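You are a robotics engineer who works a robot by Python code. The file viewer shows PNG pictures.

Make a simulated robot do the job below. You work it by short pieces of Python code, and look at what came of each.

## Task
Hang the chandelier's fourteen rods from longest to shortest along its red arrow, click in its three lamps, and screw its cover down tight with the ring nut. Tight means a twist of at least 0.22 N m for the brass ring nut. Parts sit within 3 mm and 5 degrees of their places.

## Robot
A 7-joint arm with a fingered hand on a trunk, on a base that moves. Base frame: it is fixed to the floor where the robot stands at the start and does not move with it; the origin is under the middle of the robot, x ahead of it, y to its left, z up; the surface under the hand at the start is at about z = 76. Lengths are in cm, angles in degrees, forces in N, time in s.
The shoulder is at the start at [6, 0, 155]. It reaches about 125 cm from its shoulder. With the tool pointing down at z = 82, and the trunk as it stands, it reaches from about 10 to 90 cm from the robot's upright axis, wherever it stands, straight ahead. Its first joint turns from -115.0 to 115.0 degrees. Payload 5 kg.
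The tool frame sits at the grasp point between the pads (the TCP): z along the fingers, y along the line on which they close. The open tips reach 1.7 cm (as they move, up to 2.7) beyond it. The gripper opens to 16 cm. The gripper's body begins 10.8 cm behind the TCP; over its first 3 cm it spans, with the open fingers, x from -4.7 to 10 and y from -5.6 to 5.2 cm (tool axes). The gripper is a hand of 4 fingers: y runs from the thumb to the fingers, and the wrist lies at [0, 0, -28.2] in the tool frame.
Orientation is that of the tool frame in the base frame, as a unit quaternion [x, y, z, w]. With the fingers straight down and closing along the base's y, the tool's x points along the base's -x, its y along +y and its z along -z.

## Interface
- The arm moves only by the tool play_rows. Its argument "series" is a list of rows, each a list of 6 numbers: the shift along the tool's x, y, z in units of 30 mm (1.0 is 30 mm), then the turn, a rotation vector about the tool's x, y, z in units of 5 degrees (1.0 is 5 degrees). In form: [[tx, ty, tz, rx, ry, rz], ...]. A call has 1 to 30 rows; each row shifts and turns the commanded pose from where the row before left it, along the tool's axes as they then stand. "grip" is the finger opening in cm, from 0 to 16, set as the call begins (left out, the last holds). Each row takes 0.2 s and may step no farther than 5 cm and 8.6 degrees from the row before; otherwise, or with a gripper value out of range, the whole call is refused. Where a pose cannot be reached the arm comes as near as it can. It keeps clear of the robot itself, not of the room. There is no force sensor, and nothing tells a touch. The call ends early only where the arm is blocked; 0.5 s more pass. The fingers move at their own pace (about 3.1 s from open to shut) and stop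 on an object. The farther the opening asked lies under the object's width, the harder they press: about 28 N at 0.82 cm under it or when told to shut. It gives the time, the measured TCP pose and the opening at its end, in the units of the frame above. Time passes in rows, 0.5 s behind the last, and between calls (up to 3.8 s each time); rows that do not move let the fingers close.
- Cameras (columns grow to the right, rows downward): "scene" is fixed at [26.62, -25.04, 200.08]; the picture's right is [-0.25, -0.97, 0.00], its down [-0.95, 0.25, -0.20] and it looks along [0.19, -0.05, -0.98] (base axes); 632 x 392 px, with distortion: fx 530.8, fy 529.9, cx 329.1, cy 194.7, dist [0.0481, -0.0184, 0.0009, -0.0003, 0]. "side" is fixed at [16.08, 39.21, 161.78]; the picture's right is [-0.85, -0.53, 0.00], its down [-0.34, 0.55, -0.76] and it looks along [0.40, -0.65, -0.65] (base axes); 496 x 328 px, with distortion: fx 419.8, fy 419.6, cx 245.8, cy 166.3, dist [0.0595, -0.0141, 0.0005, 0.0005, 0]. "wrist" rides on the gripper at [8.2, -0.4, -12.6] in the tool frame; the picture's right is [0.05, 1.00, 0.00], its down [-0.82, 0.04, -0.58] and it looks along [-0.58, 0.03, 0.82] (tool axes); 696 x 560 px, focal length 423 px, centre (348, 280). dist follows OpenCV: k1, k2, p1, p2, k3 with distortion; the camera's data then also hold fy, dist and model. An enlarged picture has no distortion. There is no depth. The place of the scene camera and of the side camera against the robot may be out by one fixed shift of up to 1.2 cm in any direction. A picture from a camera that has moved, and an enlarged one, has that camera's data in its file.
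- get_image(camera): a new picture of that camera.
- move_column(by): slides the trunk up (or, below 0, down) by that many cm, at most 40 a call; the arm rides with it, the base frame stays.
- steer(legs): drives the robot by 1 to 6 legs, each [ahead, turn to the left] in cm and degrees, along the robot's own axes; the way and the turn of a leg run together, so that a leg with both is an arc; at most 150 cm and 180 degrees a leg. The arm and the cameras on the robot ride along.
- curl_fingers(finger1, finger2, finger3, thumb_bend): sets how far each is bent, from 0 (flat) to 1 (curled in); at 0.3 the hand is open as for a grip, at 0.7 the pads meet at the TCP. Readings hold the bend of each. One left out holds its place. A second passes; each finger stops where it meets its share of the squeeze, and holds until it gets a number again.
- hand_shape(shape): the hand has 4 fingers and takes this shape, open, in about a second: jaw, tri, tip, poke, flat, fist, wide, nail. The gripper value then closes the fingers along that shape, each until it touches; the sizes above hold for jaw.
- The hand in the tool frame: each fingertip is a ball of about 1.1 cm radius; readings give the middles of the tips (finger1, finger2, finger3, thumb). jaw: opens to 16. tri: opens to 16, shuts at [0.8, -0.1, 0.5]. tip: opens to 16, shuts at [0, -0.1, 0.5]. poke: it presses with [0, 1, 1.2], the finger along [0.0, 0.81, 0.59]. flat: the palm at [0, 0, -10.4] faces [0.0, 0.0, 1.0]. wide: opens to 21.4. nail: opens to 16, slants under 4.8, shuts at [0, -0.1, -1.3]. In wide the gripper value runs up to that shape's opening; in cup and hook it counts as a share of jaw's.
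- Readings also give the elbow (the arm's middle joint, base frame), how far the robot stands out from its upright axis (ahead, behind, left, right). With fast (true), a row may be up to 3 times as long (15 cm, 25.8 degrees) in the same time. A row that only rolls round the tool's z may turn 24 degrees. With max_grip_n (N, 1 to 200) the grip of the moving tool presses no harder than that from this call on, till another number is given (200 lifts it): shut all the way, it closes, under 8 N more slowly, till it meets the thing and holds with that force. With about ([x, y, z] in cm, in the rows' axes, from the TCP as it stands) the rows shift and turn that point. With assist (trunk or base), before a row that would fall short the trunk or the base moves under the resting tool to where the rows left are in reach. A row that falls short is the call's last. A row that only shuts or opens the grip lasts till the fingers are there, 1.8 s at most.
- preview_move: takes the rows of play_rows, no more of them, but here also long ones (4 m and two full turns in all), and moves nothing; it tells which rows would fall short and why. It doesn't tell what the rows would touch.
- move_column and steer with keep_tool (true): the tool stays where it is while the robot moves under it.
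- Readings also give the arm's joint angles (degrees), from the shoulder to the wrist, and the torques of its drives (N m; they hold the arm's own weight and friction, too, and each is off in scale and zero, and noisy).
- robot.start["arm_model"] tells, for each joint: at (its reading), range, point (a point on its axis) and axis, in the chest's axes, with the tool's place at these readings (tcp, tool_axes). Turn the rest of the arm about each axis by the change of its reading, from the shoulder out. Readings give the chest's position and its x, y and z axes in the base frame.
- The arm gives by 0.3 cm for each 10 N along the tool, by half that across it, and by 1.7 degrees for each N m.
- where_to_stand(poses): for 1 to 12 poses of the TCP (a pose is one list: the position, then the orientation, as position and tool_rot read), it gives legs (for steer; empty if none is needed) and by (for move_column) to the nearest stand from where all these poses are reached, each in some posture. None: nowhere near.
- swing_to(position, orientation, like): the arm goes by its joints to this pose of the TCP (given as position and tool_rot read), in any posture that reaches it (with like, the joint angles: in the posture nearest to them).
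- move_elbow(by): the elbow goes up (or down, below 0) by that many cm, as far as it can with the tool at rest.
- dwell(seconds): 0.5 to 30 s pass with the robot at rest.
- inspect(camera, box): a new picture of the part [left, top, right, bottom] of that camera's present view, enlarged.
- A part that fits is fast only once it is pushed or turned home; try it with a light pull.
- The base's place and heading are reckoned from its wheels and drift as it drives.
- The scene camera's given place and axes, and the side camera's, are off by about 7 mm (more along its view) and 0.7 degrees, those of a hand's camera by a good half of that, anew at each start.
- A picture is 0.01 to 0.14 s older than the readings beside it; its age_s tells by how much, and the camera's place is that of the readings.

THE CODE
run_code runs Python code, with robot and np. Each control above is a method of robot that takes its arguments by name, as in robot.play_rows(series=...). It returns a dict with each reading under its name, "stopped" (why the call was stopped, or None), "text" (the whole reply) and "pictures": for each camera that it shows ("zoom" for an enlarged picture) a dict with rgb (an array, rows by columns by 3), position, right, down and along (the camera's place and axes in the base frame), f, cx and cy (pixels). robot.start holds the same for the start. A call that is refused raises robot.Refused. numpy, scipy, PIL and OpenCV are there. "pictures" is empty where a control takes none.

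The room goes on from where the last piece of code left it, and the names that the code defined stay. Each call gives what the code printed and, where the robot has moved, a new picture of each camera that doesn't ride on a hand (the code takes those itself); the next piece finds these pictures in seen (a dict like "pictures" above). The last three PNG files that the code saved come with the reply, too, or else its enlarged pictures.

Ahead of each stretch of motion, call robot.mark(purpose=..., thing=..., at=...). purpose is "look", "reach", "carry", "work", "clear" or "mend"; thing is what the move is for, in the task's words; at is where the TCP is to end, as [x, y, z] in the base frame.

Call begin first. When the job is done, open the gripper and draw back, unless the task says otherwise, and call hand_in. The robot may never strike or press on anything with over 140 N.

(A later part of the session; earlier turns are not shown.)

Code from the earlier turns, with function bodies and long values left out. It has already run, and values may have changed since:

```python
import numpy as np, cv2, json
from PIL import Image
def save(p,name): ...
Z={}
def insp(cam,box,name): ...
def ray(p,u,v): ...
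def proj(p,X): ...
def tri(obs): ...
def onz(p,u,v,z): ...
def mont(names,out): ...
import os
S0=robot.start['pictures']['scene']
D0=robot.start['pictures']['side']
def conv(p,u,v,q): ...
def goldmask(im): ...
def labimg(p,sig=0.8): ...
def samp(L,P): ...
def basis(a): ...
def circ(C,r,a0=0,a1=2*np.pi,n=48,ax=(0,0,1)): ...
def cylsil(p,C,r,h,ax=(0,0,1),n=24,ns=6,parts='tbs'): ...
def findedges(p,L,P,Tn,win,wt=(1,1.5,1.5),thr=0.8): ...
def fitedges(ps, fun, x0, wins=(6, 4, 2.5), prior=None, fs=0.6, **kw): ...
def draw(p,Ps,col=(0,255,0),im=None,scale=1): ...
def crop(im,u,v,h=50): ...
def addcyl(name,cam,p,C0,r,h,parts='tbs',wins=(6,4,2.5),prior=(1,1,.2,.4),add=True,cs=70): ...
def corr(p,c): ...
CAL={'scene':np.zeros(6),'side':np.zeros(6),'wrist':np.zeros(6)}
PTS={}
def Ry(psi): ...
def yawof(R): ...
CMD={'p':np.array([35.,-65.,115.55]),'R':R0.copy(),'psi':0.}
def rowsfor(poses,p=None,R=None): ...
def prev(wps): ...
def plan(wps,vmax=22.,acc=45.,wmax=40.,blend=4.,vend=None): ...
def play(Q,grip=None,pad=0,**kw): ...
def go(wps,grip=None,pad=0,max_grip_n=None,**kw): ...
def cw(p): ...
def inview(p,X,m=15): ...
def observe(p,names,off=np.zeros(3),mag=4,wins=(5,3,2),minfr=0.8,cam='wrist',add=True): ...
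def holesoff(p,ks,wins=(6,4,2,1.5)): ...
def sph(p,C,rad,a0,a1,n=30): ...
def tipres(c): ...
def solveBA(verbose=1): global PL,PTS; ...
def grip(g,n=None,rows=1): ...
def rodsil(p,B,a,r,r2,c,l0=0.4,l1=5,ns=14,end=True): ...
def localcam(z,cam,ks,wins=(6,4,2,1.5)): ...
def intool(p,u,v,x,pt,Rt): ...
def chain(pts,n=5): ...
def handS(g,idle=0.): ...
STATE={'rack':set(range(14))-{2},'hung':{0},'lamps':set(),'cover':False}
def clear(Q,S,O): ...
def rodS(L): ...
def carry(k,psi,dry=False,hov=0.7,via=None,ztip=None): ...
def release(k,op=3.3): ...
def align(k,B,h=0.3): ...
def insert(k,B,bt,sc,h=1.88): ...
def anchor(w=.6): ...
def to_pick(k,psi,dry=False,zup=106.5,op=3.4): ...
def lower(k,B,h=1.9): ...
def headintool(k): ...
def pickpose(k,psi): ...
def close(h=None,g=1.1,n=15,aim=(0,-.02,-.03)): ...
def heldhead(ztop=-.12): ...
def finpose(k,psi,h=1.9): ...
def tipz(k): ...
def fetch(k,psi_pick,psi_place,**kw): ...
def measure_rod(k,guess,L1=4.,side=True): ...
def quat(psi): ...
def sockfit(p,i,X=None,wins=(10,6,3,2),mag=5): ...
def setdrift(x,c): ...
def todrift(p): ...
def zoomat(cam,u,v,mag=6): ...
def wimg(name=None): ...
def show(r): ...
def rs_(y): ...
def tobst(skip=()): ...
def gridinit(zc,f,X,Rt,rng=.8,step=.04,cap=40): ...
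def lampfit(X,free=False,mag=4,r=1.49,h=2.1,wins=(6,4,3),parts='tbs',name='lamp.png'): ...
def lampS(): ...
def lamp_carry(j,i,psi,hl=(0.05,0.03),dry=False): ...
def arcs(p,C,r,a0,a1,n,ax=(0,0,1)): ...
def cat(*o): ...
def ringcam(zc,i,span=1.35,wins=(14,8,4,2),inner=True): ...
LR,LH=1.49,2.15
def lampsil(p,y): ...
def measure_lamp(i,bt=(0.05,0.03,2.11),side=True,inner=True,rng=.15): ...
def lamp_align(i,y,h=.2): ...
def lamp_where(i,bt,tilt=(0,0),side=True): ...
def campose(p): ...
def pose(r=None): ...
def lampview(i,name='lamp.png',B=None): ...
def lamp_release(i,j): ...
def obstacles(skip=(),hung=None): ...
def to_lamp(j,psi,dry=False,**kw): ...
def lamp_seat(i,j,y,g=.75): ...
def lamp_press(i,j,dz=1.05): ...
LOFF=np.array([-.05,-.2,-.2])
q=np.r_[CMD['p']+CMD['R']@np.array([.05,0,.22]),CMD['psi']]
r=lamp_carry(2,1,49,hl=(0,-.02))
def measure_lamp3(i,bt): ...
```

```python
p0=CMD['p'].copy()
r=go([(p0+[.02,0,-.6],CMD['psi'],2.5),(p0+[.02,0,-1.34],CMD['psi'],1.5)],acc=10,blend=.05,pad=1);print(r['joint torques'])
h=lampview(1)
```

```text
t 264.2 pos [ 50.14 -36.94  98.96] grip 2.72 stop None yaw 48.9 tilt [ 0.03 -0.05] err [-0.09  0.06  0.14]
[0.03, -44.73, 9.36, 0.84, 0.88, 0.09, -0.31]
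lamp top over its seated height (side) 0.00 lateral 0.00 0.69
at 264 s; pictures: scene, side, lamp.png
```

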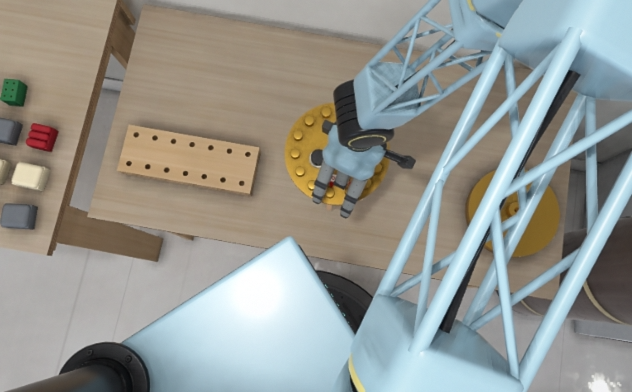

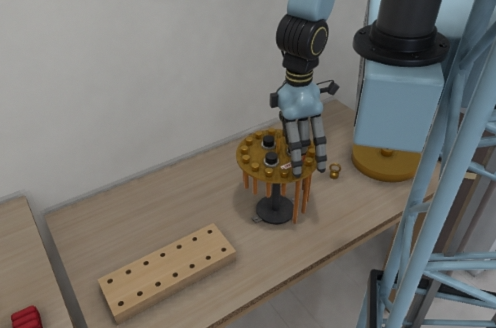

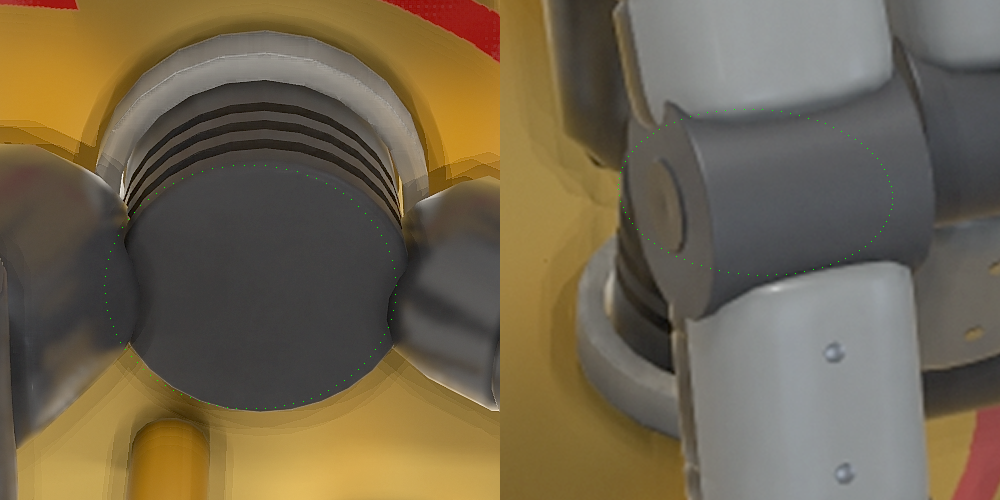

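```python
pz,h=lamp_press(1,2,1.12);os.replace('lamp.png','lamp_press.png')
r=go([(pz+[0,0,.1],CMD['psi'],2)],acc=6,pad=1);print(r['joint torques'],r['fingertips'])
h=lampview(1)
```

```text
t 265.7 pos [ 50.16 -37.    98.64] grip 2.92 stop None yaw 48.7 tilt [ 0.07 -0.1 ] err [-0.07 -0.01  0.94]
[-0.5, -33.23, 7.13, 0.48, 0.72, -0.39, -0.33] [[3.01, 9.48, 0.37], [0.04, 2.21, 0.38], [-2.95, 9.35, 0.4], [-0.05, -2.33, 0.25]]
lamp top over its seated height (side) -0.27 lateral 0.06 0.83
t 267.0 pos [ 50.2  -36.87  98.89] grip 2.82 stop None yaw 48.7 tilt [-0.14 -0.01] err [-0.03  0.12 -0.03]
[-0.68, -46.55, 12.26, 1.58, 0.61, -0.47, -0.28] [[3.01, 9.48, 0.37], [0.06, 2.2, 0.44], [-2.95, 9.35, 0.4], [0.02, -2.45, 0.34]]
lamp top over its seated height (side) -0.05 lateral 0.01 0.93
at 267 s; pictures: scene, side, lamp_press.png, lamp.png
```

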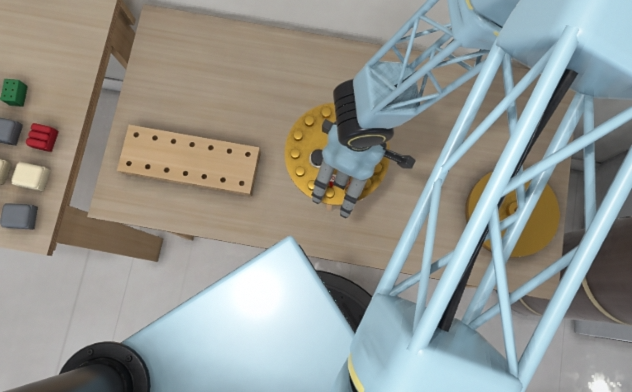

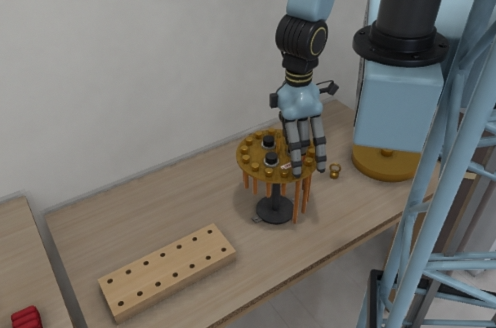

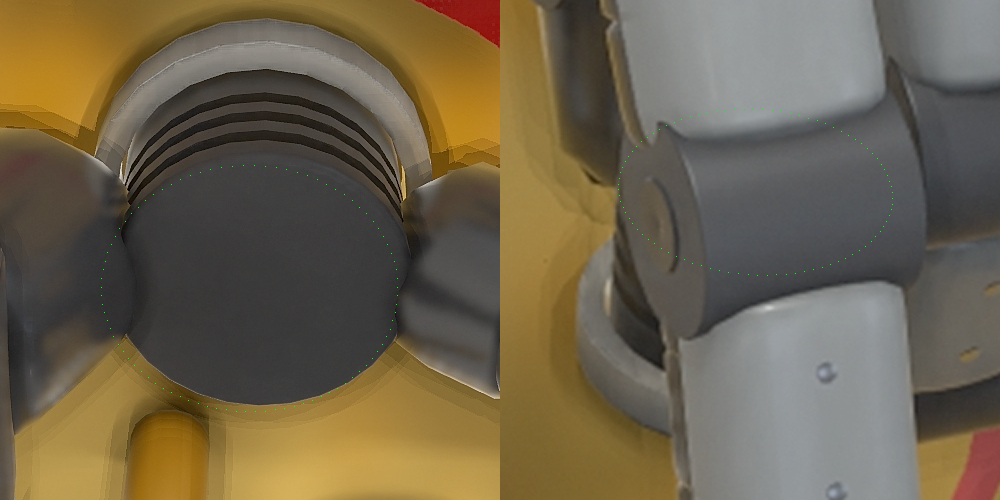

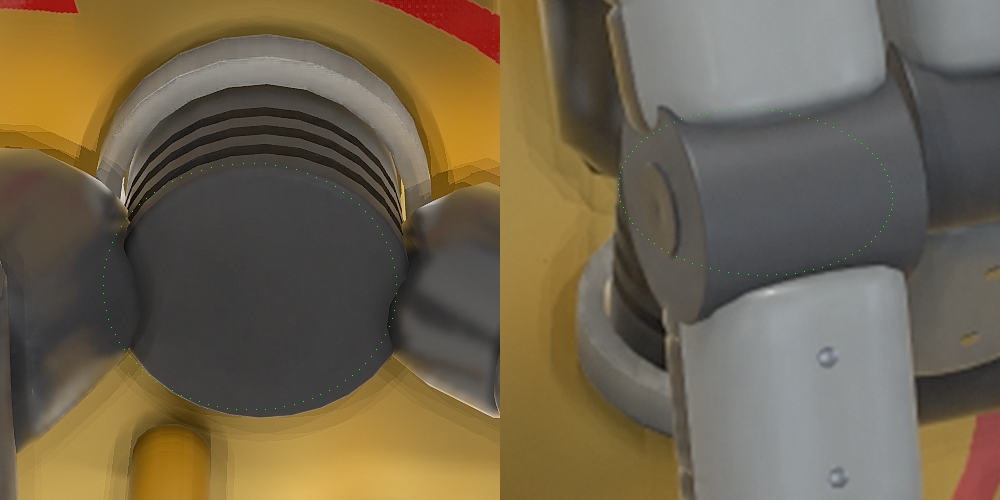

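```python
h=lamp_release(1,2)
qs=corr(D0,CAL['side']);qn=corr(S0,CAL['scene'])
# cover from the earlier unoccluded enlargements
zs=corr(Z['d_parts'],CAL['side']);zn=corr(Z['s_cover'],CAL['scene']);Hb=PTS['hub']
def fc(x,p):
    C=np.array([x[0],x[1],x[2]])
    if p is zn: return cat(circ(C,x[3],n=60),arcs(p,C-[0,0,x[4]],x[3],-1,1,20))
    return cat(arcs(p,C,x[3],-1.3,.5,20),arcs(p,C,x[3],np.pi-.7,np.pi+1.5,30),arcs(p,C-[0,0,x[4]],x[3],-1.3,.5,30))
x,m,fr=fitedges([zs,zn],fc,[Hb[0],Hb[1],Hb[2]-1.75,10.3,3.1],wins=(8,5,3,2));print('cover',x,m,fr,'hub',Hb)
a=draw(zs,fc(x,zs)[0],(0,0,255));b=draw(zn,fc(x,zn)[0],(0,0,255));Image.fromarray(np.hstack([a,b[:324]])).save('m1.png');COV=x
zp=corr(Z['s_ch'],CAL['scene']);y,m,fr=fitedges(zp,lambda y,p:circ([PL[0],PL[1],PL[2]],y[0],n=80),[10.3]);print('plate R',y,m,fr)
zh=corr(Z['w_cover'],CAL['wrist']);y,m,fr=fitedges(zh,lambda y,p:circ([y[0],y[1],Hb[2]],y[2]),[*onz(zh,351,326,Hb[2])[:2],.55]);print('hub hole',y,m,fr)
z1=zoomat('side',335,171,14);z2=Z['s_nut'];Z['d_nut2']=z1
Image.fromarray(np.hstack([np.array(z1['rgb']).astype(np.uint8),np.array(z2['rgb']).astype(np.uint8)[:324]])).save('m2.png')
```

```text
t 268.5 pos [ 50.27 -36.95  98.74] grip 4.44 stop None yaw 48.8 tilt [ 0.02 -0.09] err [0.04 0.04 0.03]
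[[2.94, 12.52, -1.44], [0.02, 3.22, 0.57], [-2.96, 12.08, -1.09], [0.05, -3.46, 0.38]]
lamp top over its seated height (side) -0.10 lateral 0.08 0.82
cover [ 34.37 -72.05  79.35  10.37   2.96] 0.00785662923959316 1.0 hub [ 34.36 -72.04  81.32]
plate R [10.57] 0.028211035789745445 1.0
hub hole [ 34.35 -72.03   0.61] 0.026316507071611747 1.0
at 269 s; pictures: scene, side, lamp.png, m1.png, m2.png
```

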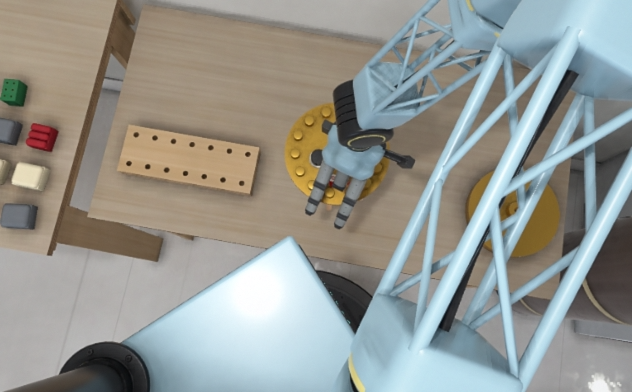

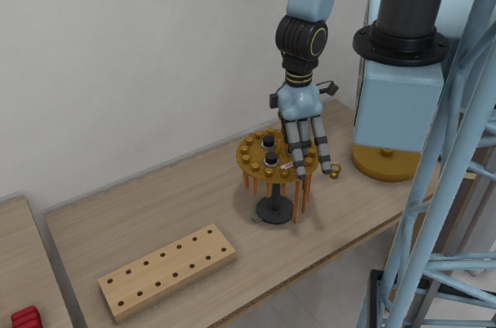

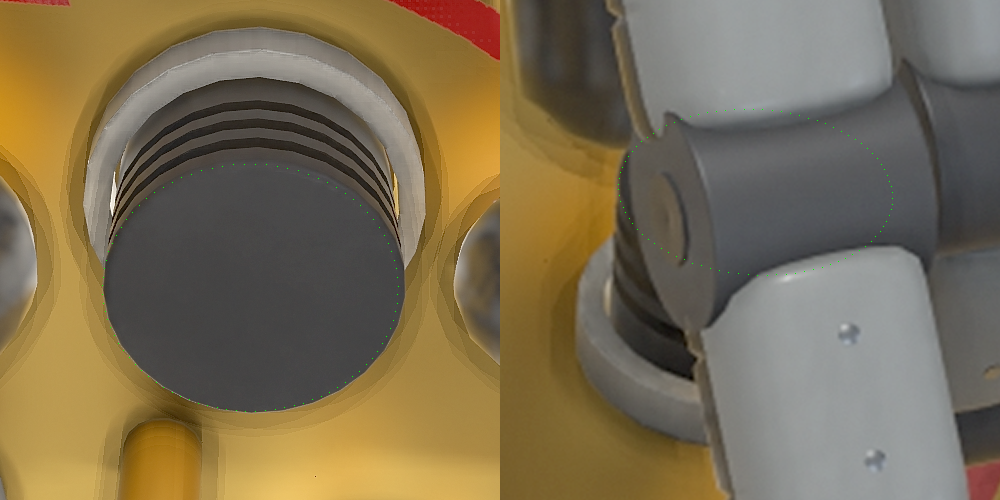

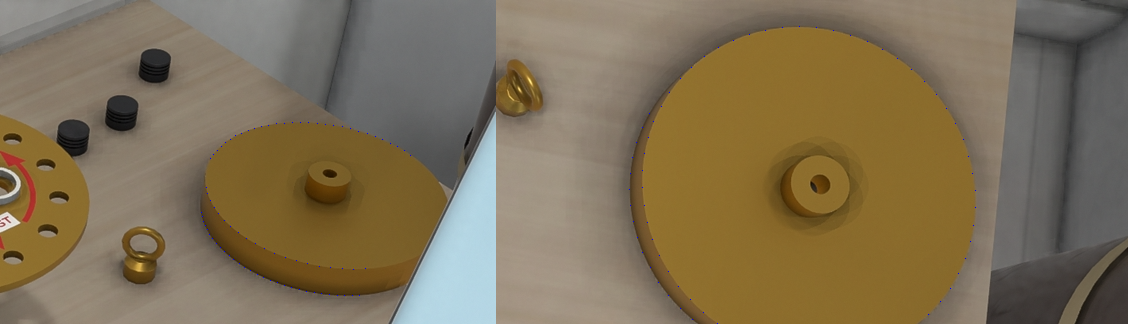

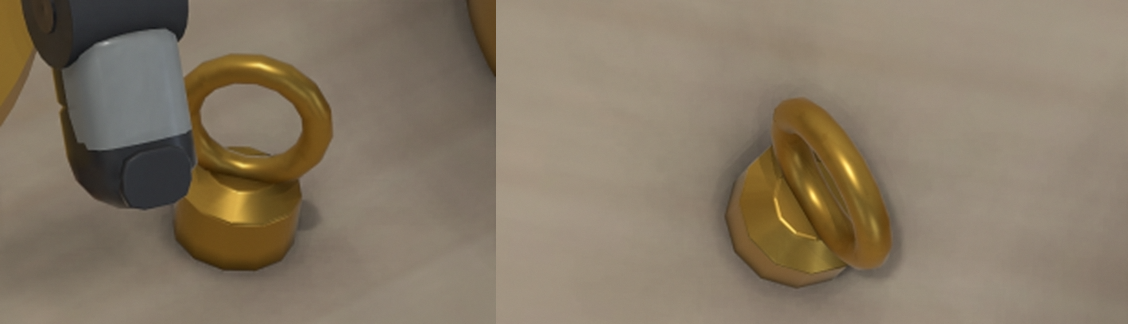

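```python
TZ=76.39
def torsil(p,C,R,r,az,n=40,up=np.array([0,0,1.])):
    u=np.array([np.cos(az),np.sin(az),0]);u=u-up*(u@up);u/=np.linalg.norm(u);t=np.linspace(0,2*np.pi,n,endpoint=False)
    M=C+R*(np.outer(np.cos(t),u)+np.outer(np.sin(t),up));Tn=np.outer(-np.sin(t),u)+np.outer(np.cos(t),up)
    v=M-p['position'];v/=np.linalg.norm(v,axis=1,keepdims=True);N=np.cross(Tn,v);N/=np.linalg.norm(N,axis=1,keepdims=True)
    return np.vstack([M+r*N,M-r*N]),np.vstack([Tn,Tn])
a_=corr(Z['d_nut'],CAL['side']);b_=corr(Z['s_nut'],CAL['scene'])
print(tri([(a_,250,137),(b_,333,185)]),onz(b_,290,112,80),onz(b_,378,252,80))
def fn(x,p):
    return cat(torsil(p,np.array([x[0],x[1],x[2]]),x[3],x[4],x[5]),cylsil(p,[x[0],x[1],TZ+x[7]],x[6],x[7],parts='bsn',n=14,ns=4))
C=tri([(a_,250,137),(b_,333,185)])[0];u=onz(b_,290,112,80)-onz(b_,378,252,80)
x,m,fr=fitedges([a_,b_],fn,[*C,1.45,.3,np.arctan2(u[1],u[0]),1.3,1.5],wins=(8,5,3,2));print(x,np.degrees(x[5]),m,fr);NUT=x
a=draw(a_,fn(x,a_)[0],(0,0,255),scale=2);b=draw(b_,fn(x,b_)[0],(0,0,255),scale=2)
Image.fromarray(np.hstack([a[100:600,250:750],b[130:630,400:900]])).save('m1.png')
```

```text
(array([ 45.02, -56.65,  79.8 ]), [0.02, 0.02]) [ 46.53 -56.21  80.  ] [ 43.5  -57.06  80.  ]
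[ 45.05 -56.72  79.66   1.48   0.33   0.24   1.36   1.35] 13.941711238125157 0.3966996909052748 0.911504424778761
at 269 s; pictures: m1.png
```

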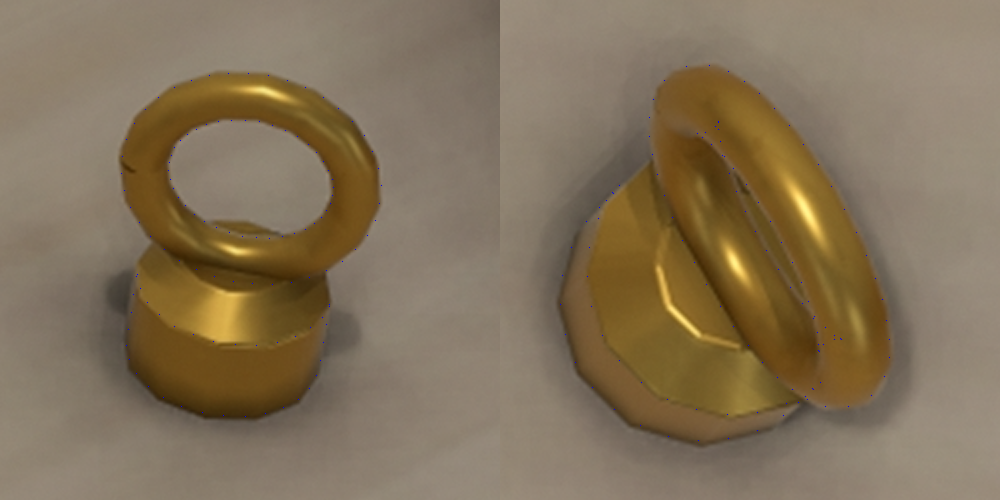

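```python
def tobst(skip=()):
    O=obstacles(skip);h=PTS['hub']
    if not STATE['cover']: O['cover']=(h[0],h[1],TZ,h[2]-1.97,10.4);O['hub']=(h[0],h[1],TZ,h[2],1.8)
    O['nut']=(NUT[0],NUT[1],TZ,81.5,1.8)
    return {k:v for k,v in O.items() if k not in skip}
anchor(.6);p0=CMD['p'].copy();ps0=CMD['psi'];Hb=PTS['hub']+[-.05,-.05,-.05];psi=20
wps=[([p0[0],p0[1],104.5],ps0,15),([41,-57,102],30),([Hb[0],Hb[1],Hb[2]+9],psi),(Hb,psi,10)]
Q=plan(wps,blend=[3,9,5]);Qa=np.vstack([np.r_[p0,ps0],Q]);O=tobst()
print(clear(Qa[:3],handS(4.6),tobst(['plate'])),clear(Qa[3:-4],handS(5.4),O),clear(Qa[-4:],handS(5.4),O),len(Q))
print(prev([(Q[len(Q)//2,:3],30),(Hb,psi)])['text'][:100])
robot.mark(purpose='reach',thing='cover',at=[float(a) for a in Hb])
r=play(Q,grip=5.4)
def hubfit(X,name='hub.png',mag=3):
    z=cw(zoomat('wrist',*proj(cw(wimg()),X-[0,0,.6]),mag));pt,Rt=pose()
    f=lambda x,p:cat(circ(x[:3],.61,n=30),arcs(p,x[:3],1.8,np.pi-.9,np.pi+.9,20),arcs(p,x[:3],1.8,-.9,.9,20))
    b=gridinit(z,lambda b:f(b,z),X,Rt,rng=.5,step=.03,cap=15)
    x,m,fr=fitedges(z,f,b,wins=(8,5,3,2),prior=[1,1,.3],thr=.3)
    Image.fromarray(draw(z,f(x,z)[0],(0,0,255))).save(name);print('hub',x,round(m,2),round(fr,2),'in tool',Rt.T@(x-pt));return x,Rt.T@(x-pt)
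x,ht=hubfit(PTS['hub'])
```

```text
[('sock1', 0.23), ('inlamp1', 0.47), ('head1', 0.51)] [('inlamp1', 3.72), ('head2', 3.89), ('head4', 4.17)] [('cover', 0.2), ('hub', 0.54), ('nut', 9.58)] 17
every row is in reach
fingertips at the last pose, as now bent (base frame): [[26.2, -62.2, 82.8], [
t 272.3 pos [ 34.14 -71.97  81.33] grip 5.56 stop None yaw 20.0 tilt [-0.15 -0.05] err [-0.17  0.12  0.05]
hub [ 34.08 -72.04  81.29] 0.26 1.0 in tool [ 0.08 -0.05  0.04]
at 272 s; pictures: scene, side, hub.png
```

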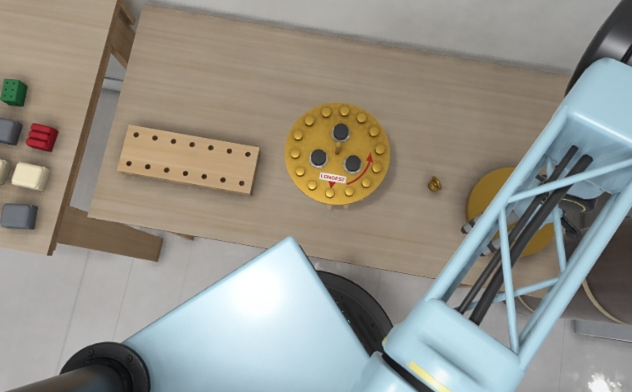

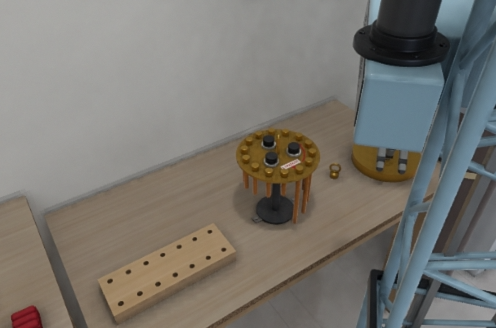

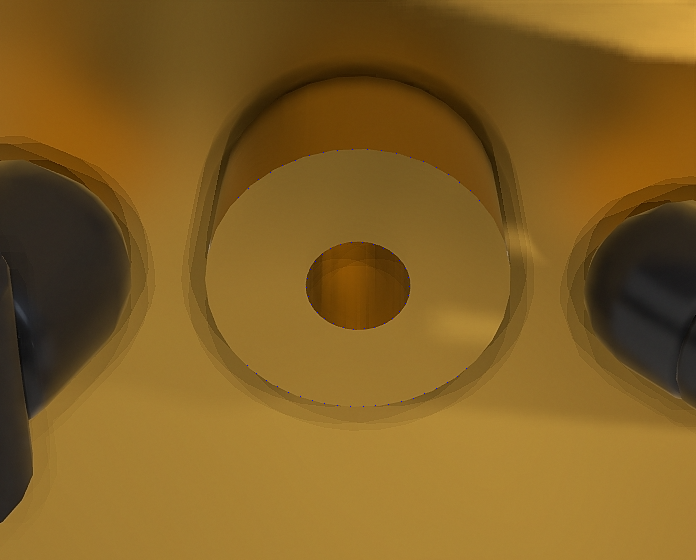

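```python
zs=corr(zoomat('side',278,155,5.2),CAL['side']);zn=corr(zoomat('scene',337,153,3.5),CAL['scene'])
ims=[draw(zs,np.zeros((1,3)),scale=2),draw(zn,np.zeros((1,3)),scale=2)]
for n,X,r_,h_ in [(f'head{k}',PTS[f'hole{k}']+[0,0,1.36],.93,1.36) for k in range(14)]+[(f'lamp{i}',np.r_[PTS[f'sock{i}'][:2],PL[2]+2.24],1.49,1.6) for i in range(3)]:
    ps=[corr(zoomat(c,*proj(corr(F,CAL[c]),X),6),CAL[c]) for c,F in(('side',D0),('scene',S0))]
    f=lambda x,p:cylsil(p,x,r_-.02,h_,parts='t')
    x,m,fr=fitedges(ps,f,X,wins=(4,3,2),thr=.4);print(n,x-X,round(fr,2))
    for k,p in enumerate((zs,zn)): draw(p,cylsil(p,X,r_,h_,parts='t')[0],(0,0,255),ims[k],2)
Image.fromarray(np.hstack([ims[0][:648],ims[1][50:698,250:1000]])).save('m1.png')
z=zoomat('side',278,185,3.6);save(z,'m2.png')
```

```text
head0 [-0.03  0.06 -0.  ] 0.96
head1 [0.05 0.02 0.06] 0.96
head2 [-0.05 -0.02  0.05] 0.85
head3 [-0.13  0.1   0.14] 0.92
head4 [-0.07  0.04  0.02] 1.0
head5 [ 0.03  0.11 -0.  ] 1.0
head6 [ 0.04  0.06 -0.  ] 1.0
head7 [-0.03  0.02  0.03] 0.96
head8 [-0.13 -0.03  0.02] 0.94
head9 [-0.09  0.01  0.  ] 1.0
head10 [-0.04  0.05  0.02] 0.96
head11 [-0.08 -0.03  0.03] 0.96
head12 [-0.03 -0.05  0.02] 0.96
head13 [ 0.07 -0.08 -0.07] 0.92
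lamp0 [ 0.01 -0.02  0.01] 1.0
lamp1 [ 0.01 -0.02  0.01] 1.0
lamp2 [ 0.01 -0.02  0.02] 1.0
at 272 s; pictures: m1.png, m2.png
```

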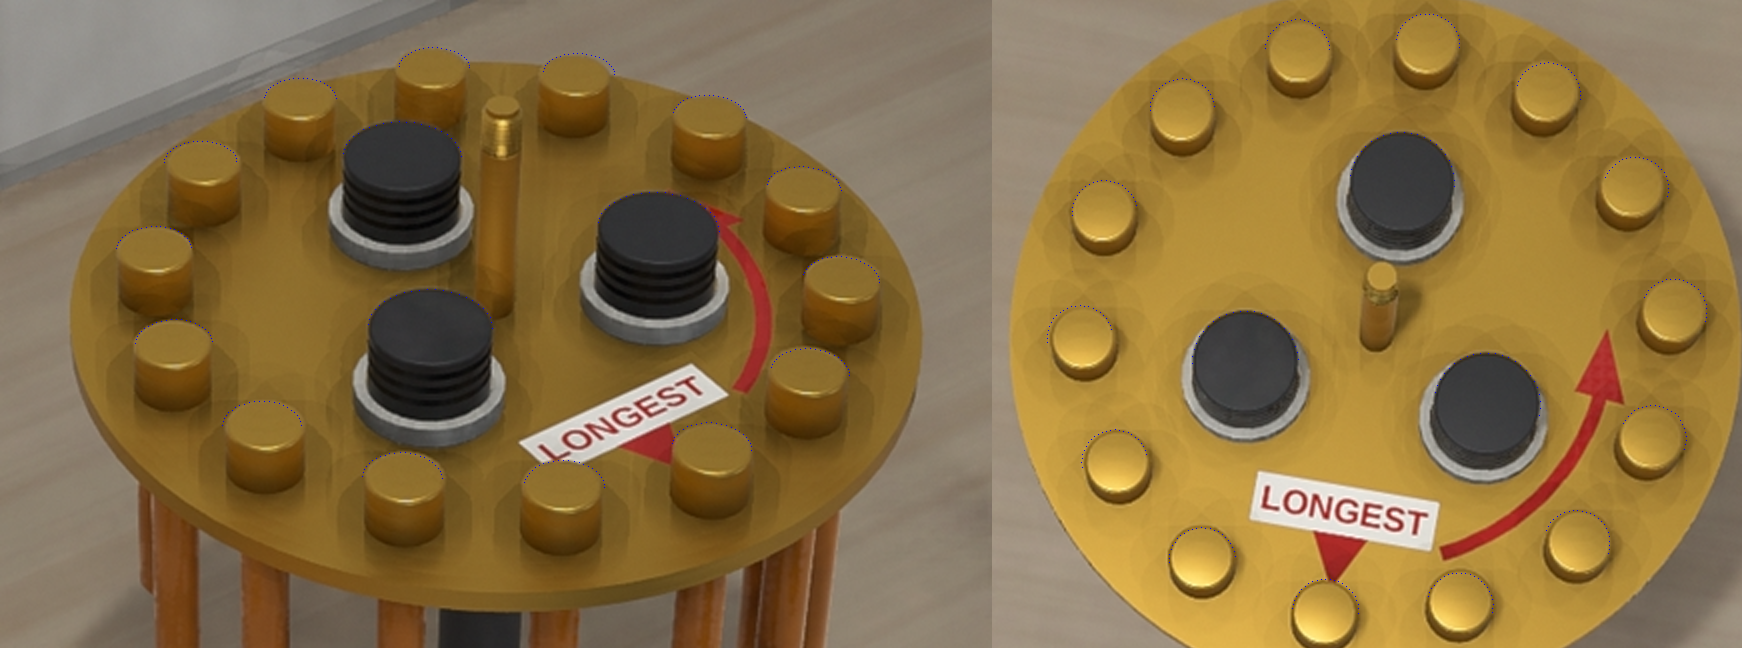

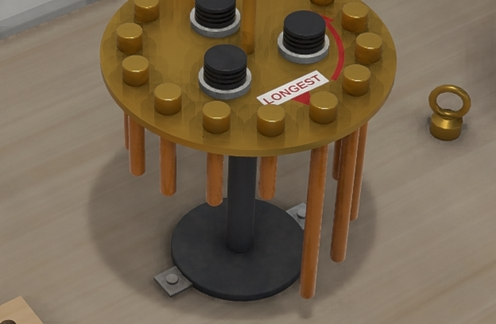

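```python
q=np.r_[CMD['p']+CMD['R']@np.array([.06,0,.08]),CMD['psi']]
r=play([q]*7,grip=2.6,max_grip_n=30);print(r['fingertips'],r['joint torques']);T0=np.array(r['joint torques'])
x,ht=hubfit(PTS['hub']+[-.25,0,0])
robot.mark(purpose='carry',thing='cover',at=[float(PL[0]),float(PL[1]),101.9])
p0=CMD['p'].copy()
r=go([(p0+[0,0,2],CMD['psi'],5),(p0+[0,0,9],CMD['psi'],12)],acc=20,blend=.5);print(r['fingertips'],r['joint torques'])
pt,Rt=pose();x,ht=hubfit(pt+Rt@ht,'hub2.png');p=wimg('w9')
```

```text
t 274.2 pos [ 34.25 -72.09  81.21] grip 3.37 stop None yaw 20.0 tilt [-0.1  -0.13] err [-0.    0.03  0.02]
[[2.99, 10.14, 0.15], [-0.04, 2.41, 0.51], [-2.95, 9.89, 0.33], [-0.04, -2.83, 0.27]] [0.37, -51.84, 0.21, -0.8, 0.62, 0.06, -0.26]
hub [ 34.17 -72.19  81.24] 0.25 1.0 in tool [ 0.11 -0.07 -0.04]
t 276.3 pos [ 34.16 -72.08  90.21] grip 3.32 stop None yaw 20.0 tilt [-0.07 -0.12] err [-0.09  0.04  0.02]
[[3.04, 9.54, 0.42], [-0.04, 2.57, 0.52], [-3.09, 9.37, 0.48], [-0.04, -2.83, 0.27]] [-0.59, -54.0, -0.59, -2.76, 0.75, -0.04, -0.3]
hub [ 34.04 -72.19  90.23] 0.47 0.99 in tool [ 0.15 -0.07 -0.01]
at 276 s; pictures: scene, side, hub.png, hub2.png, w9.png
```

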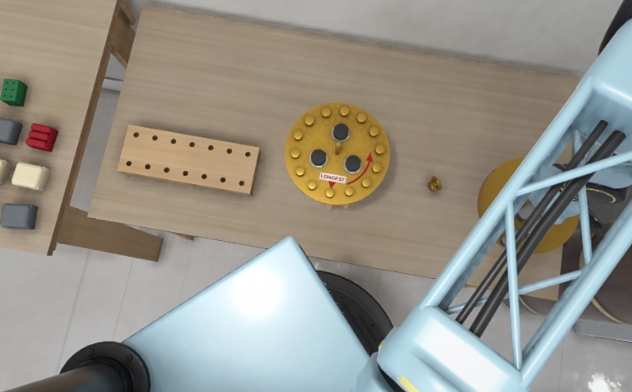

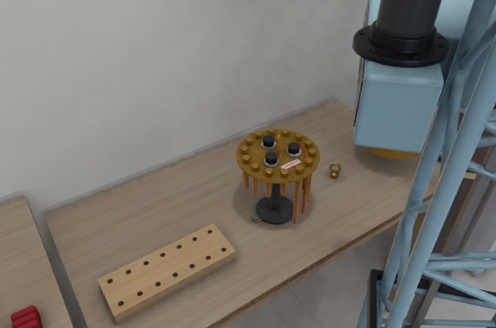

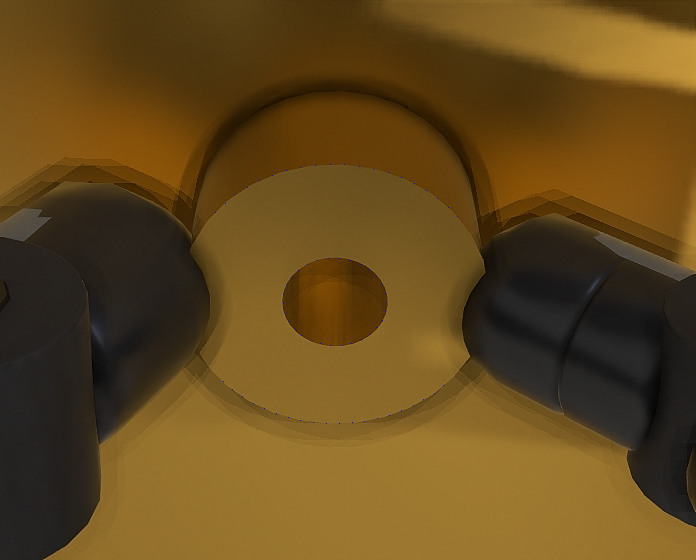

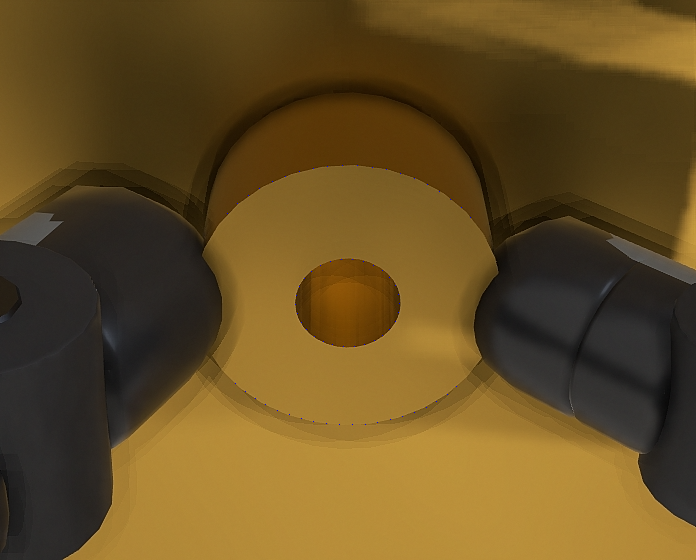

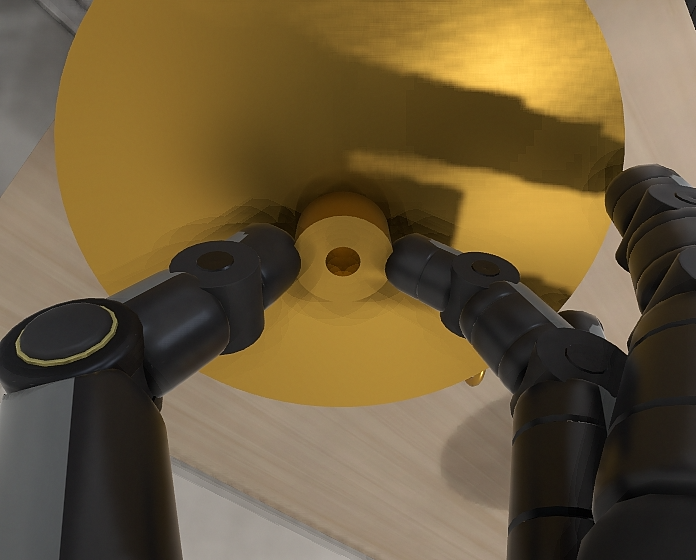

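```python
def axof(y): a=np.array([y[3],y[4],1.]);return a/np.linalg.norm(a)
def coverfit_w(ht,t0=(0,0)):
    pt,Rt=pose();W=cw(wimg());X=pt+Rt@ht;z=cw(zoomat('wrist',*proj(W,X-[0,0,.6]),3))
    def f(y,p):
        a=axof(y);C=y[:3]
        if p is z: return cat(circ(C,.61,n=20,ax=a),arcs(p,C,1.8,np.pi-.9,np.pi+.9,14,a),arcs(p,C,1.8,-.9,.9,14,a))
        P,Tn=circ(C-a*1.97,10.37,n=240,ax=a);return P[keep],Tn[keep]
    P=proj(W,circ(X-[0,0,1.97],10.37,n=240)[0]);keep=(P[:,1]>10)&(((P[:,0]<130)&(P[:,1]<270))|((P[:,1]>380)&(P[:,0]>230)&(P[:,0]<450))|((P[:,0]>580)&(P[:,1]<150))|((P[:,0]>565)&(P[:,1]>230)&(P[:,1]<295)))
    y,m,fr=fitedges([W,z],f,[*X,*t0],wins=(14,8,4,2),thr=.3)
    Image.fromarray(draw(W,f(y,W)[0],(0,0,255))).save('w9.png')
    at=Rt.T@axof(y);print('cover',y[:3],'tilt',np.degrees(y[3:]),round(m,2),round(fr,2),'in tool',Rt.T@(y[:3]-pt),np.degrees(at[:2]));return y,Rt.T@(y[:3]-pt),at
y,ht,at=coverfit_w(ht)
```

```text
cover [ 34.04 -72.19  90.24] tilt [-0.33  0.78] 0.01 1.0 in tool [ 0.16 -0.06 -0.03] [0.15 0.76]
at 276 s; pictures: w9.png
```

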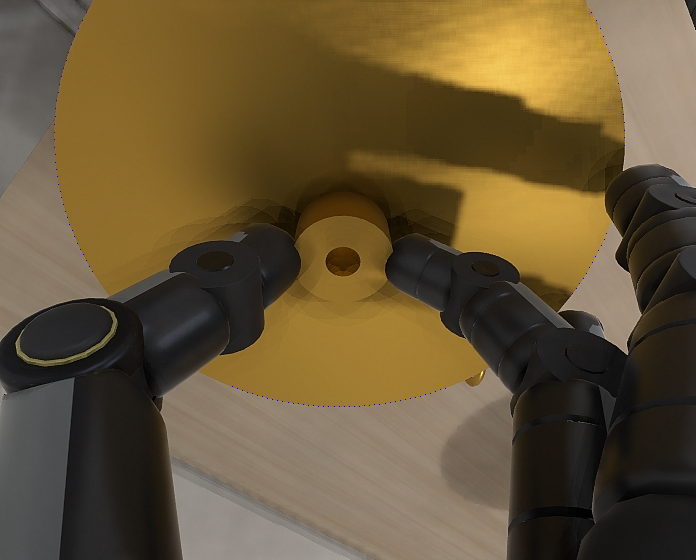

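```python
p0=CMD['p'].copy();psi=20;t=np.r_[PL[:2],106.3]-Ry(psi)@np.r_[ht[:2],0]+[.1,-.05,0]
wps=[([p0[0]+1,p0[1]+2,110.3],psi),([t[0],t[1],110.3],psi),(t,psi,6)]
Q=plan(wps,blend=[14,3],vmax=18,acc=25)
a=np.linspace(0,2*np.pi,60,endpoint=False);CS=np.vstack([np.c_[10.1*np.cos(a),10.1*np.sin(a),0*a+z_,0*a+.3] for z_ in(4.65,3.5)])
print(clear(np.vstack([np.r_[p0,psi],Q]),CS,tobst(['cover','hub'])),len(Q))
r=play(Q,pad=1);print(r['joint torques'])
y,ht,at=coverfit_w(ht)
def coverfit_f(y0,name='m1.png'):
    zs=corr(zoomat('side',*proj(corr(D0,CAL['side']),y0[:3]-[0,0,4]),4.5),CAL['side']);zn=corr(zoomat('scene',*proj(corr(S0,CAL['scene']),y0[:3]-[0,0,2]),3),CAL['scene'])
    def f(y,p):
        a=axof(y);C=y[:3]
        if p is zs: return cat(arcs(p,C-a*4.93,10.37,-1.45,1.45,70,a),circ(C-a*1.97,10.37,n=140,ax=a))
        return circ(C-a*1.97,10.37,n=140,ax=a)
    y,m,fr=fitedges([zs,zn],f,y0,wins=(7,4,2,1.5),thr=1.)
    a=draw(zs,f(y,zs)[0],(0,0,255),scale=2);b=draw(zn,f(y,zn)[0],(0,0,255),scale=2)
    Image.fromarray(np.hstack([a[:648],b[50:698,250:1000]])).save(name)
    print('fixed cams: hub top',y[:3],'tilt',np.degrees(y[3:]),round(m,2),round(fr,2),'hole foot - post',y[:3]-axof(y)*2.3-PTS['post']);return y
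y2=coverfit_f(y)
```

```text
[('post', 2.27), ('head1', 3.12), ('head2', 3.12)] 21
t 280.9 pos [ 53.54 -34.53 106.22] grip 3.32 stop None yaw 19.9 tilt [-0.08  0.07] err [-0.17  0.11 -0.08]
[0.38, -47.29, 3.48, -0.81, 0.9, -0.06, -0.26]
cover [ 53.4  -34.66 106.24] tilt [-0.38  0.76] 0.02 1.0 in tool [ 0.17 -0.08 -0.02] [0.15 0.94]
fixed cams: hub top [ 53.61 -34.66 106.25] tilt [-0.5   0.62] 0.05 0.97 hole foot - post [0.15 0.01 0.87]
at 281 s; pictures: scene, side, w9.png, m1.png
```

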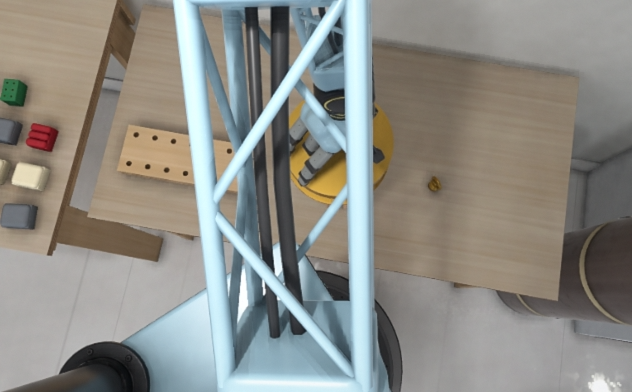

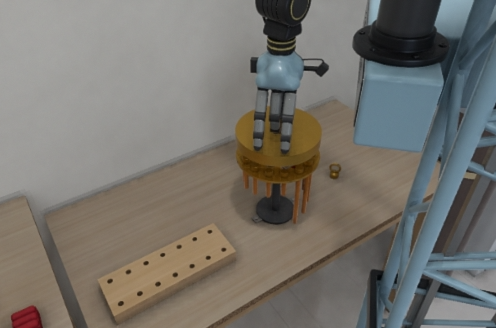

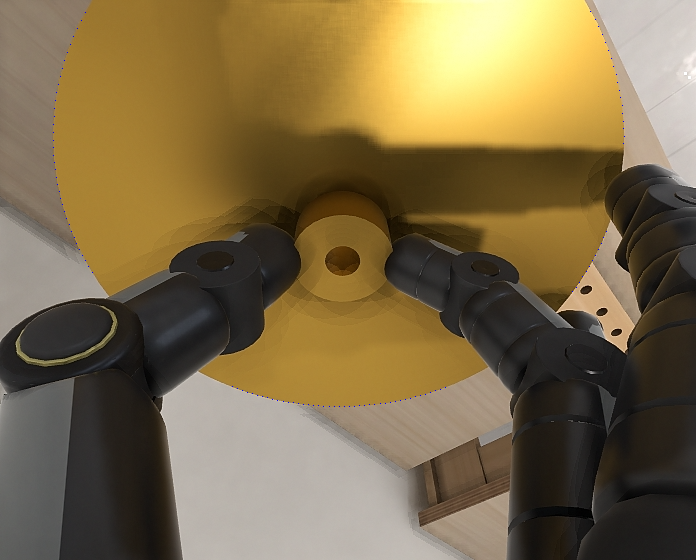

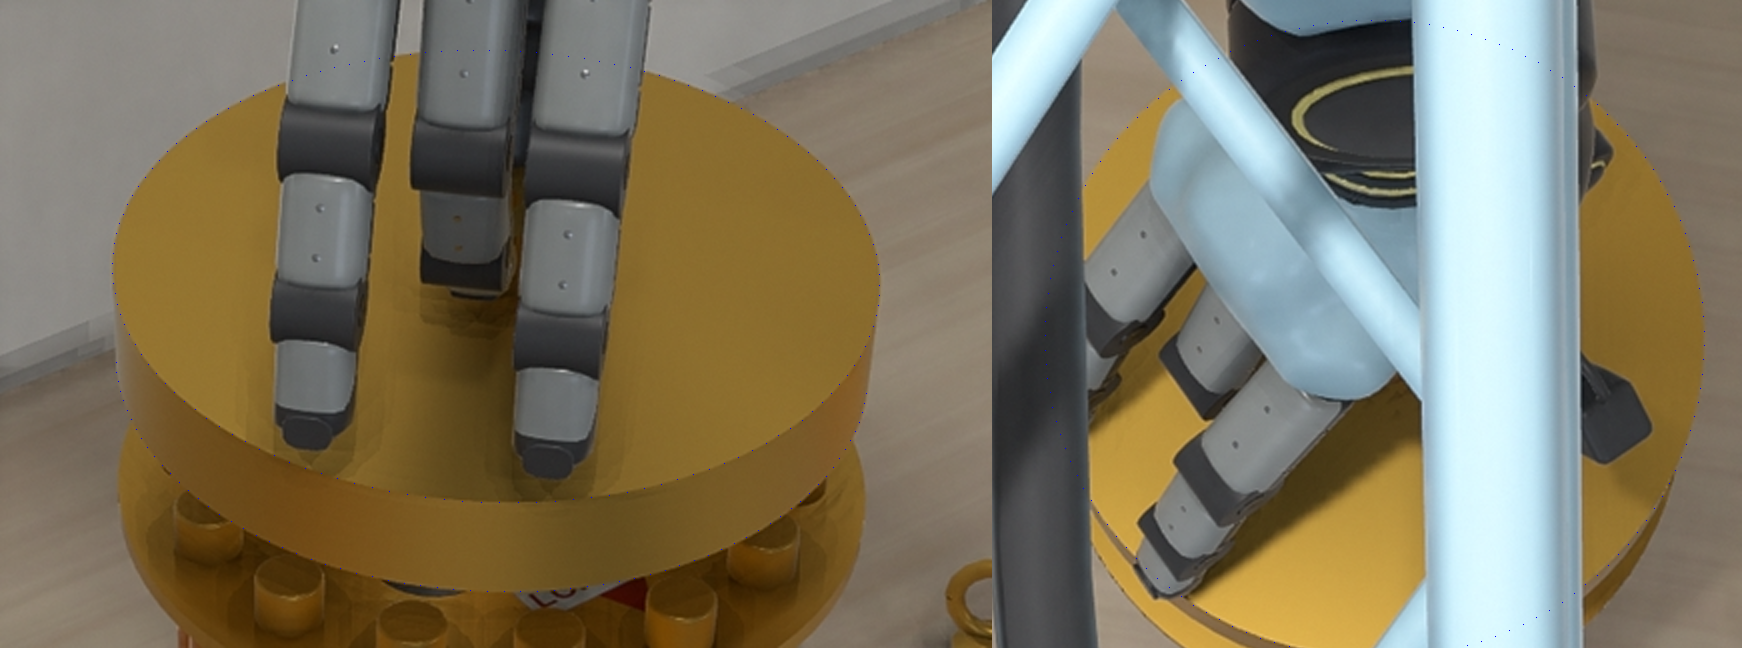

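```python
p0=CMD['p'].copy()
r=go([(p0+[-.13,-.01,-.3],psi,1.5),(p0+[-.13,-.01,-1.5],psi,2)],acc=10,blend=.1);print(r['joint torques'])
y2=coverfit_f(y2+[-.13,0,-1.5,0,0]);os.remove('m1.png')
if y2[2]<106.25-1.3:
    dz=y2[2]-(PL[2]+4.93)
    r=go([(CMD['p']+[0,0,-dz+.4],psi,4),(CMD['p']+[0,0,-dz-.12],psi,1.5)],acc=12,blend=.1,pad=1);print(r['joint torques'])
    y2=coverfit_f(np.r_[PL[:2],PL[2]+4.95,0,0])
```

```text
t 282.5 pos [ 53.49 -34.58 104.87] grip 3.32 stop None yaw 19.8 tilt [-0.01  0.13] err [-0.09  0.06  0.07]
[-0.25, -47.37, 2.23, -0.25, 0.84, -0.08, -0.36]
fixed cams: hub top [ 53.49 -34.72 104.76] tilt [-0.56  0.61] 0.02 0.98 hole foot - post [ 0.03 -0.05 -0.63]
t 284.2 pos [ 53.52 -34.57 101.85] grip 3.32 stop None yaw 19.9 tilt [-0.09  0.21] err [-0.06  0.08  0.11]
[0.43, -47.23, 1.78, 0.16, 0.74, 0.14, -0.28]
fixed cams: hub top [ 53.51 -34.7  101.84] tilt [-0.03  0.01] 0.04 1.0 hole foot - post [ 0.03 -0.01 -3.54]
at 284 s; pictures: scene, side, m1.png
```

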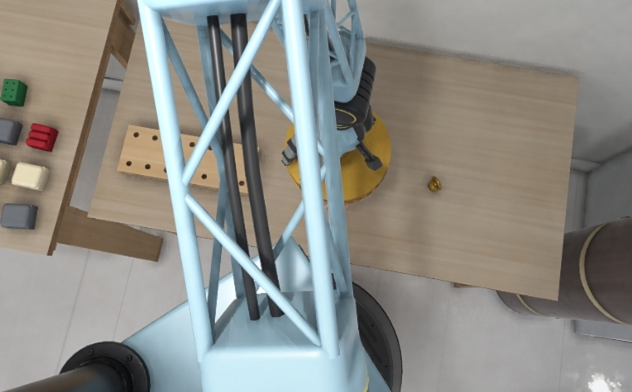

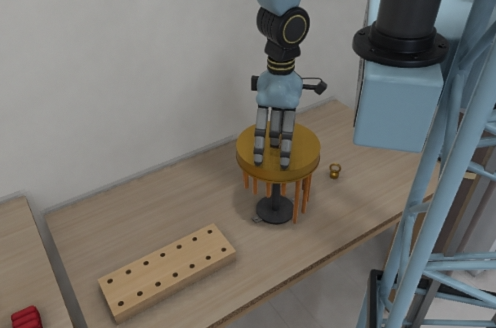

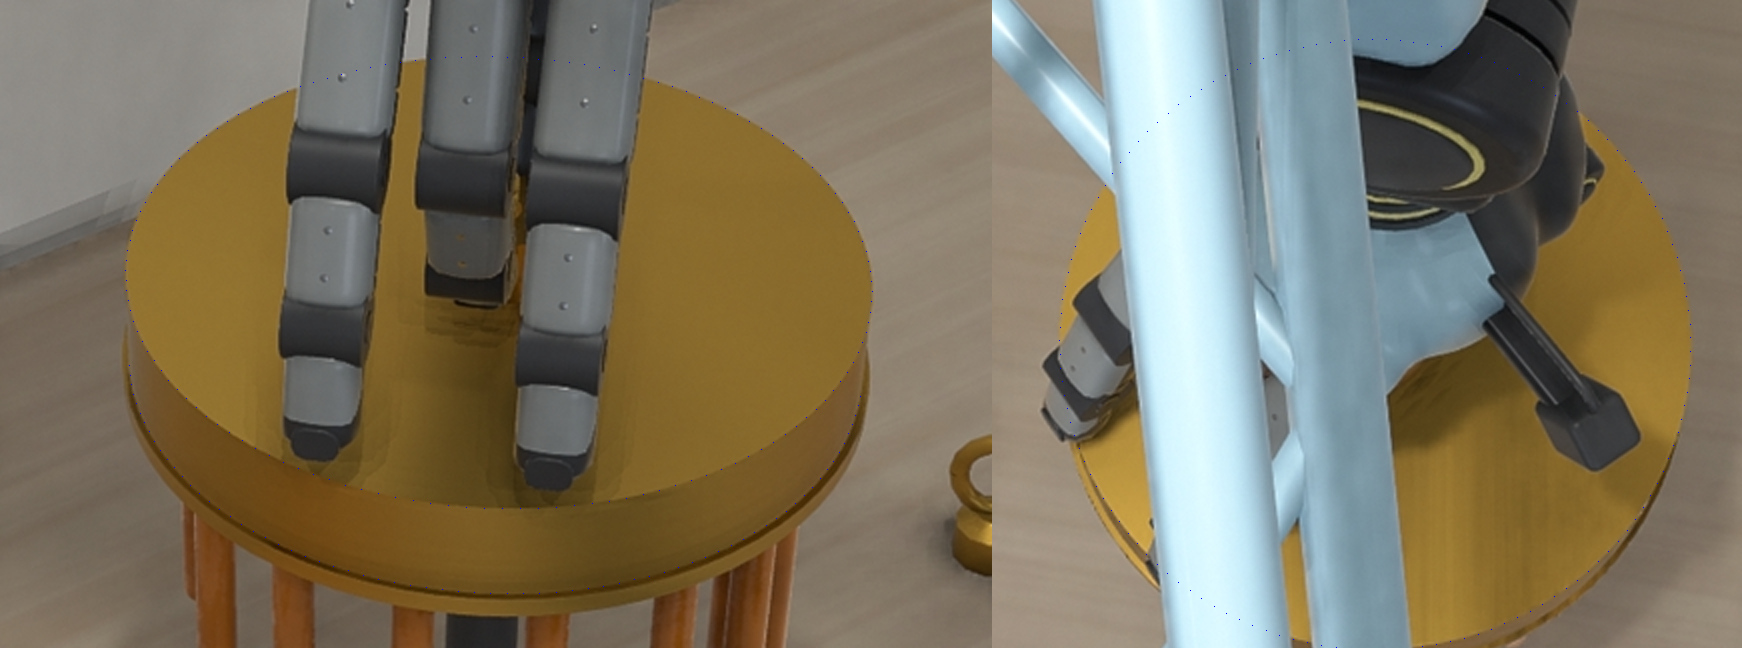

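```python
STATE['cover']=True
def tobst(skip=()):
    O={'plate':(PL[0],PL[1],77,PL[2]+2.96,10.57),'hub':(PL[0],PL[1],77,PL[2]+4.95,1.8),'post':(PL[0],PL[1],77,PTS['post'][2],.5),'nutbase':(NUT[0],NUT[1],TZ,TZ+1.5,1.38),'nutring':(NUT[0],NUT[1],TZ,81.5,1.15)}
    return {k:v for k,v in O.items() if k not in skip}
robot.mark(purpose='clear',thing='cover',at=[float(a) for a in CMD['p']])
r=grip(4.9)
anchor(.6);p0=CMD['p'].copy();ps0=CMD['psi'];psi=42;N=np.array([NUT[0]-.15,NUT[1]-.02,TZ+2.05])
wps=[([p0[0],p0[1],106.5],ps0,15),([N[0]+1,N[1]+2,104],psi-6),([N[0],N[1],N[2]+9],psi),(N,psi,9)]
Q=plan(wps,blend=[2.5,7,3]);Qa=np.vstack([np.r_[p0,ps0],Q]);O=tobst()
print(clear(Qa[:3],handS(4.9),O),clear(Qa[3:-5],handS(4.6),O),clear(Qa[-6:],handS(4.6),O),len(Q))
pr=prev([(Q[len(Q)//2,:3],30),(N,psi)]);print(pr['text'][:100])
assert clear(Qa[3:-5],handS(4.6),O)[0][1]>.8 and not pr.get('would fall short')
robot.mark(purpose='reach',thing='ring nut',at=[float(a) for a in N])
r=play(Q,grip=4.5)
z=cw(zoomat('wrist',345,262,2.6));pt,Rt=pose()
fn2=lambda x,p:cat(torsil(p,np.array([x[0],x[1],x[2]+3.27]),1.48,.33,x[3]),cylsil(p,[x[0],x[1],x[2]+1.35],1.36,1.35,parts='bs',n=30,ns=4))
b=gridinit(z,lambda b:fn2([*b,NUT[5]],z),np.r_[NUT[:2],TZ],Rt,rng=.5,step=.03,cap=20)
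x,m,fr=fitedges(z,fn2,[*b,NUT[5]],wins=(8,5,3,2),prior=[1,1,.2,.1]);print(x,m,fr,'in tool',Rt.T@(x[:3]-pt))
Image.fromarray(draw(z,fn2(x,z)[0],(0,0,255))).save('nut.png')
```

```text
t 285.7 pos [ 53.55 -34.56 101.82] grip 5.03 stop None yaw 19.8 tilt [-0.06  0.1 ] err [-0.03  0.08  0.08]
[[3.01, 12.27, -1.28], [0.12, 3.52, 0.61], [-2.98, 12.36, -1.39], [0.02, -3.75, 0.44]]
[('plate', 0.22), ('hub', 0.39), ('post', 1.63)] [('post', 1.97), ('hub', 2.58), ('plate', 3.44)] [('nutbase', 0.67), ('nutring', 0.9), ('plate', 6.17)] 16
every row is in reach
fingertips at the last pose, as now bent (base frame): [[33.6, -50.5, 79.8], [
t 289.4 pos [ 44.6  -56.66  78.55] grip 4.47 stop None yaw 42.0 tilt [-0.11  0.1 ] err [-0.31  0.08  0.11]
[ 44.81 -56.7   76.44   0.24] 0.29362989513492 0.8793103448275862 in tool [-0.13 -0.17  2.11]
at 289 s; pictures: scene, side, nut.png
```

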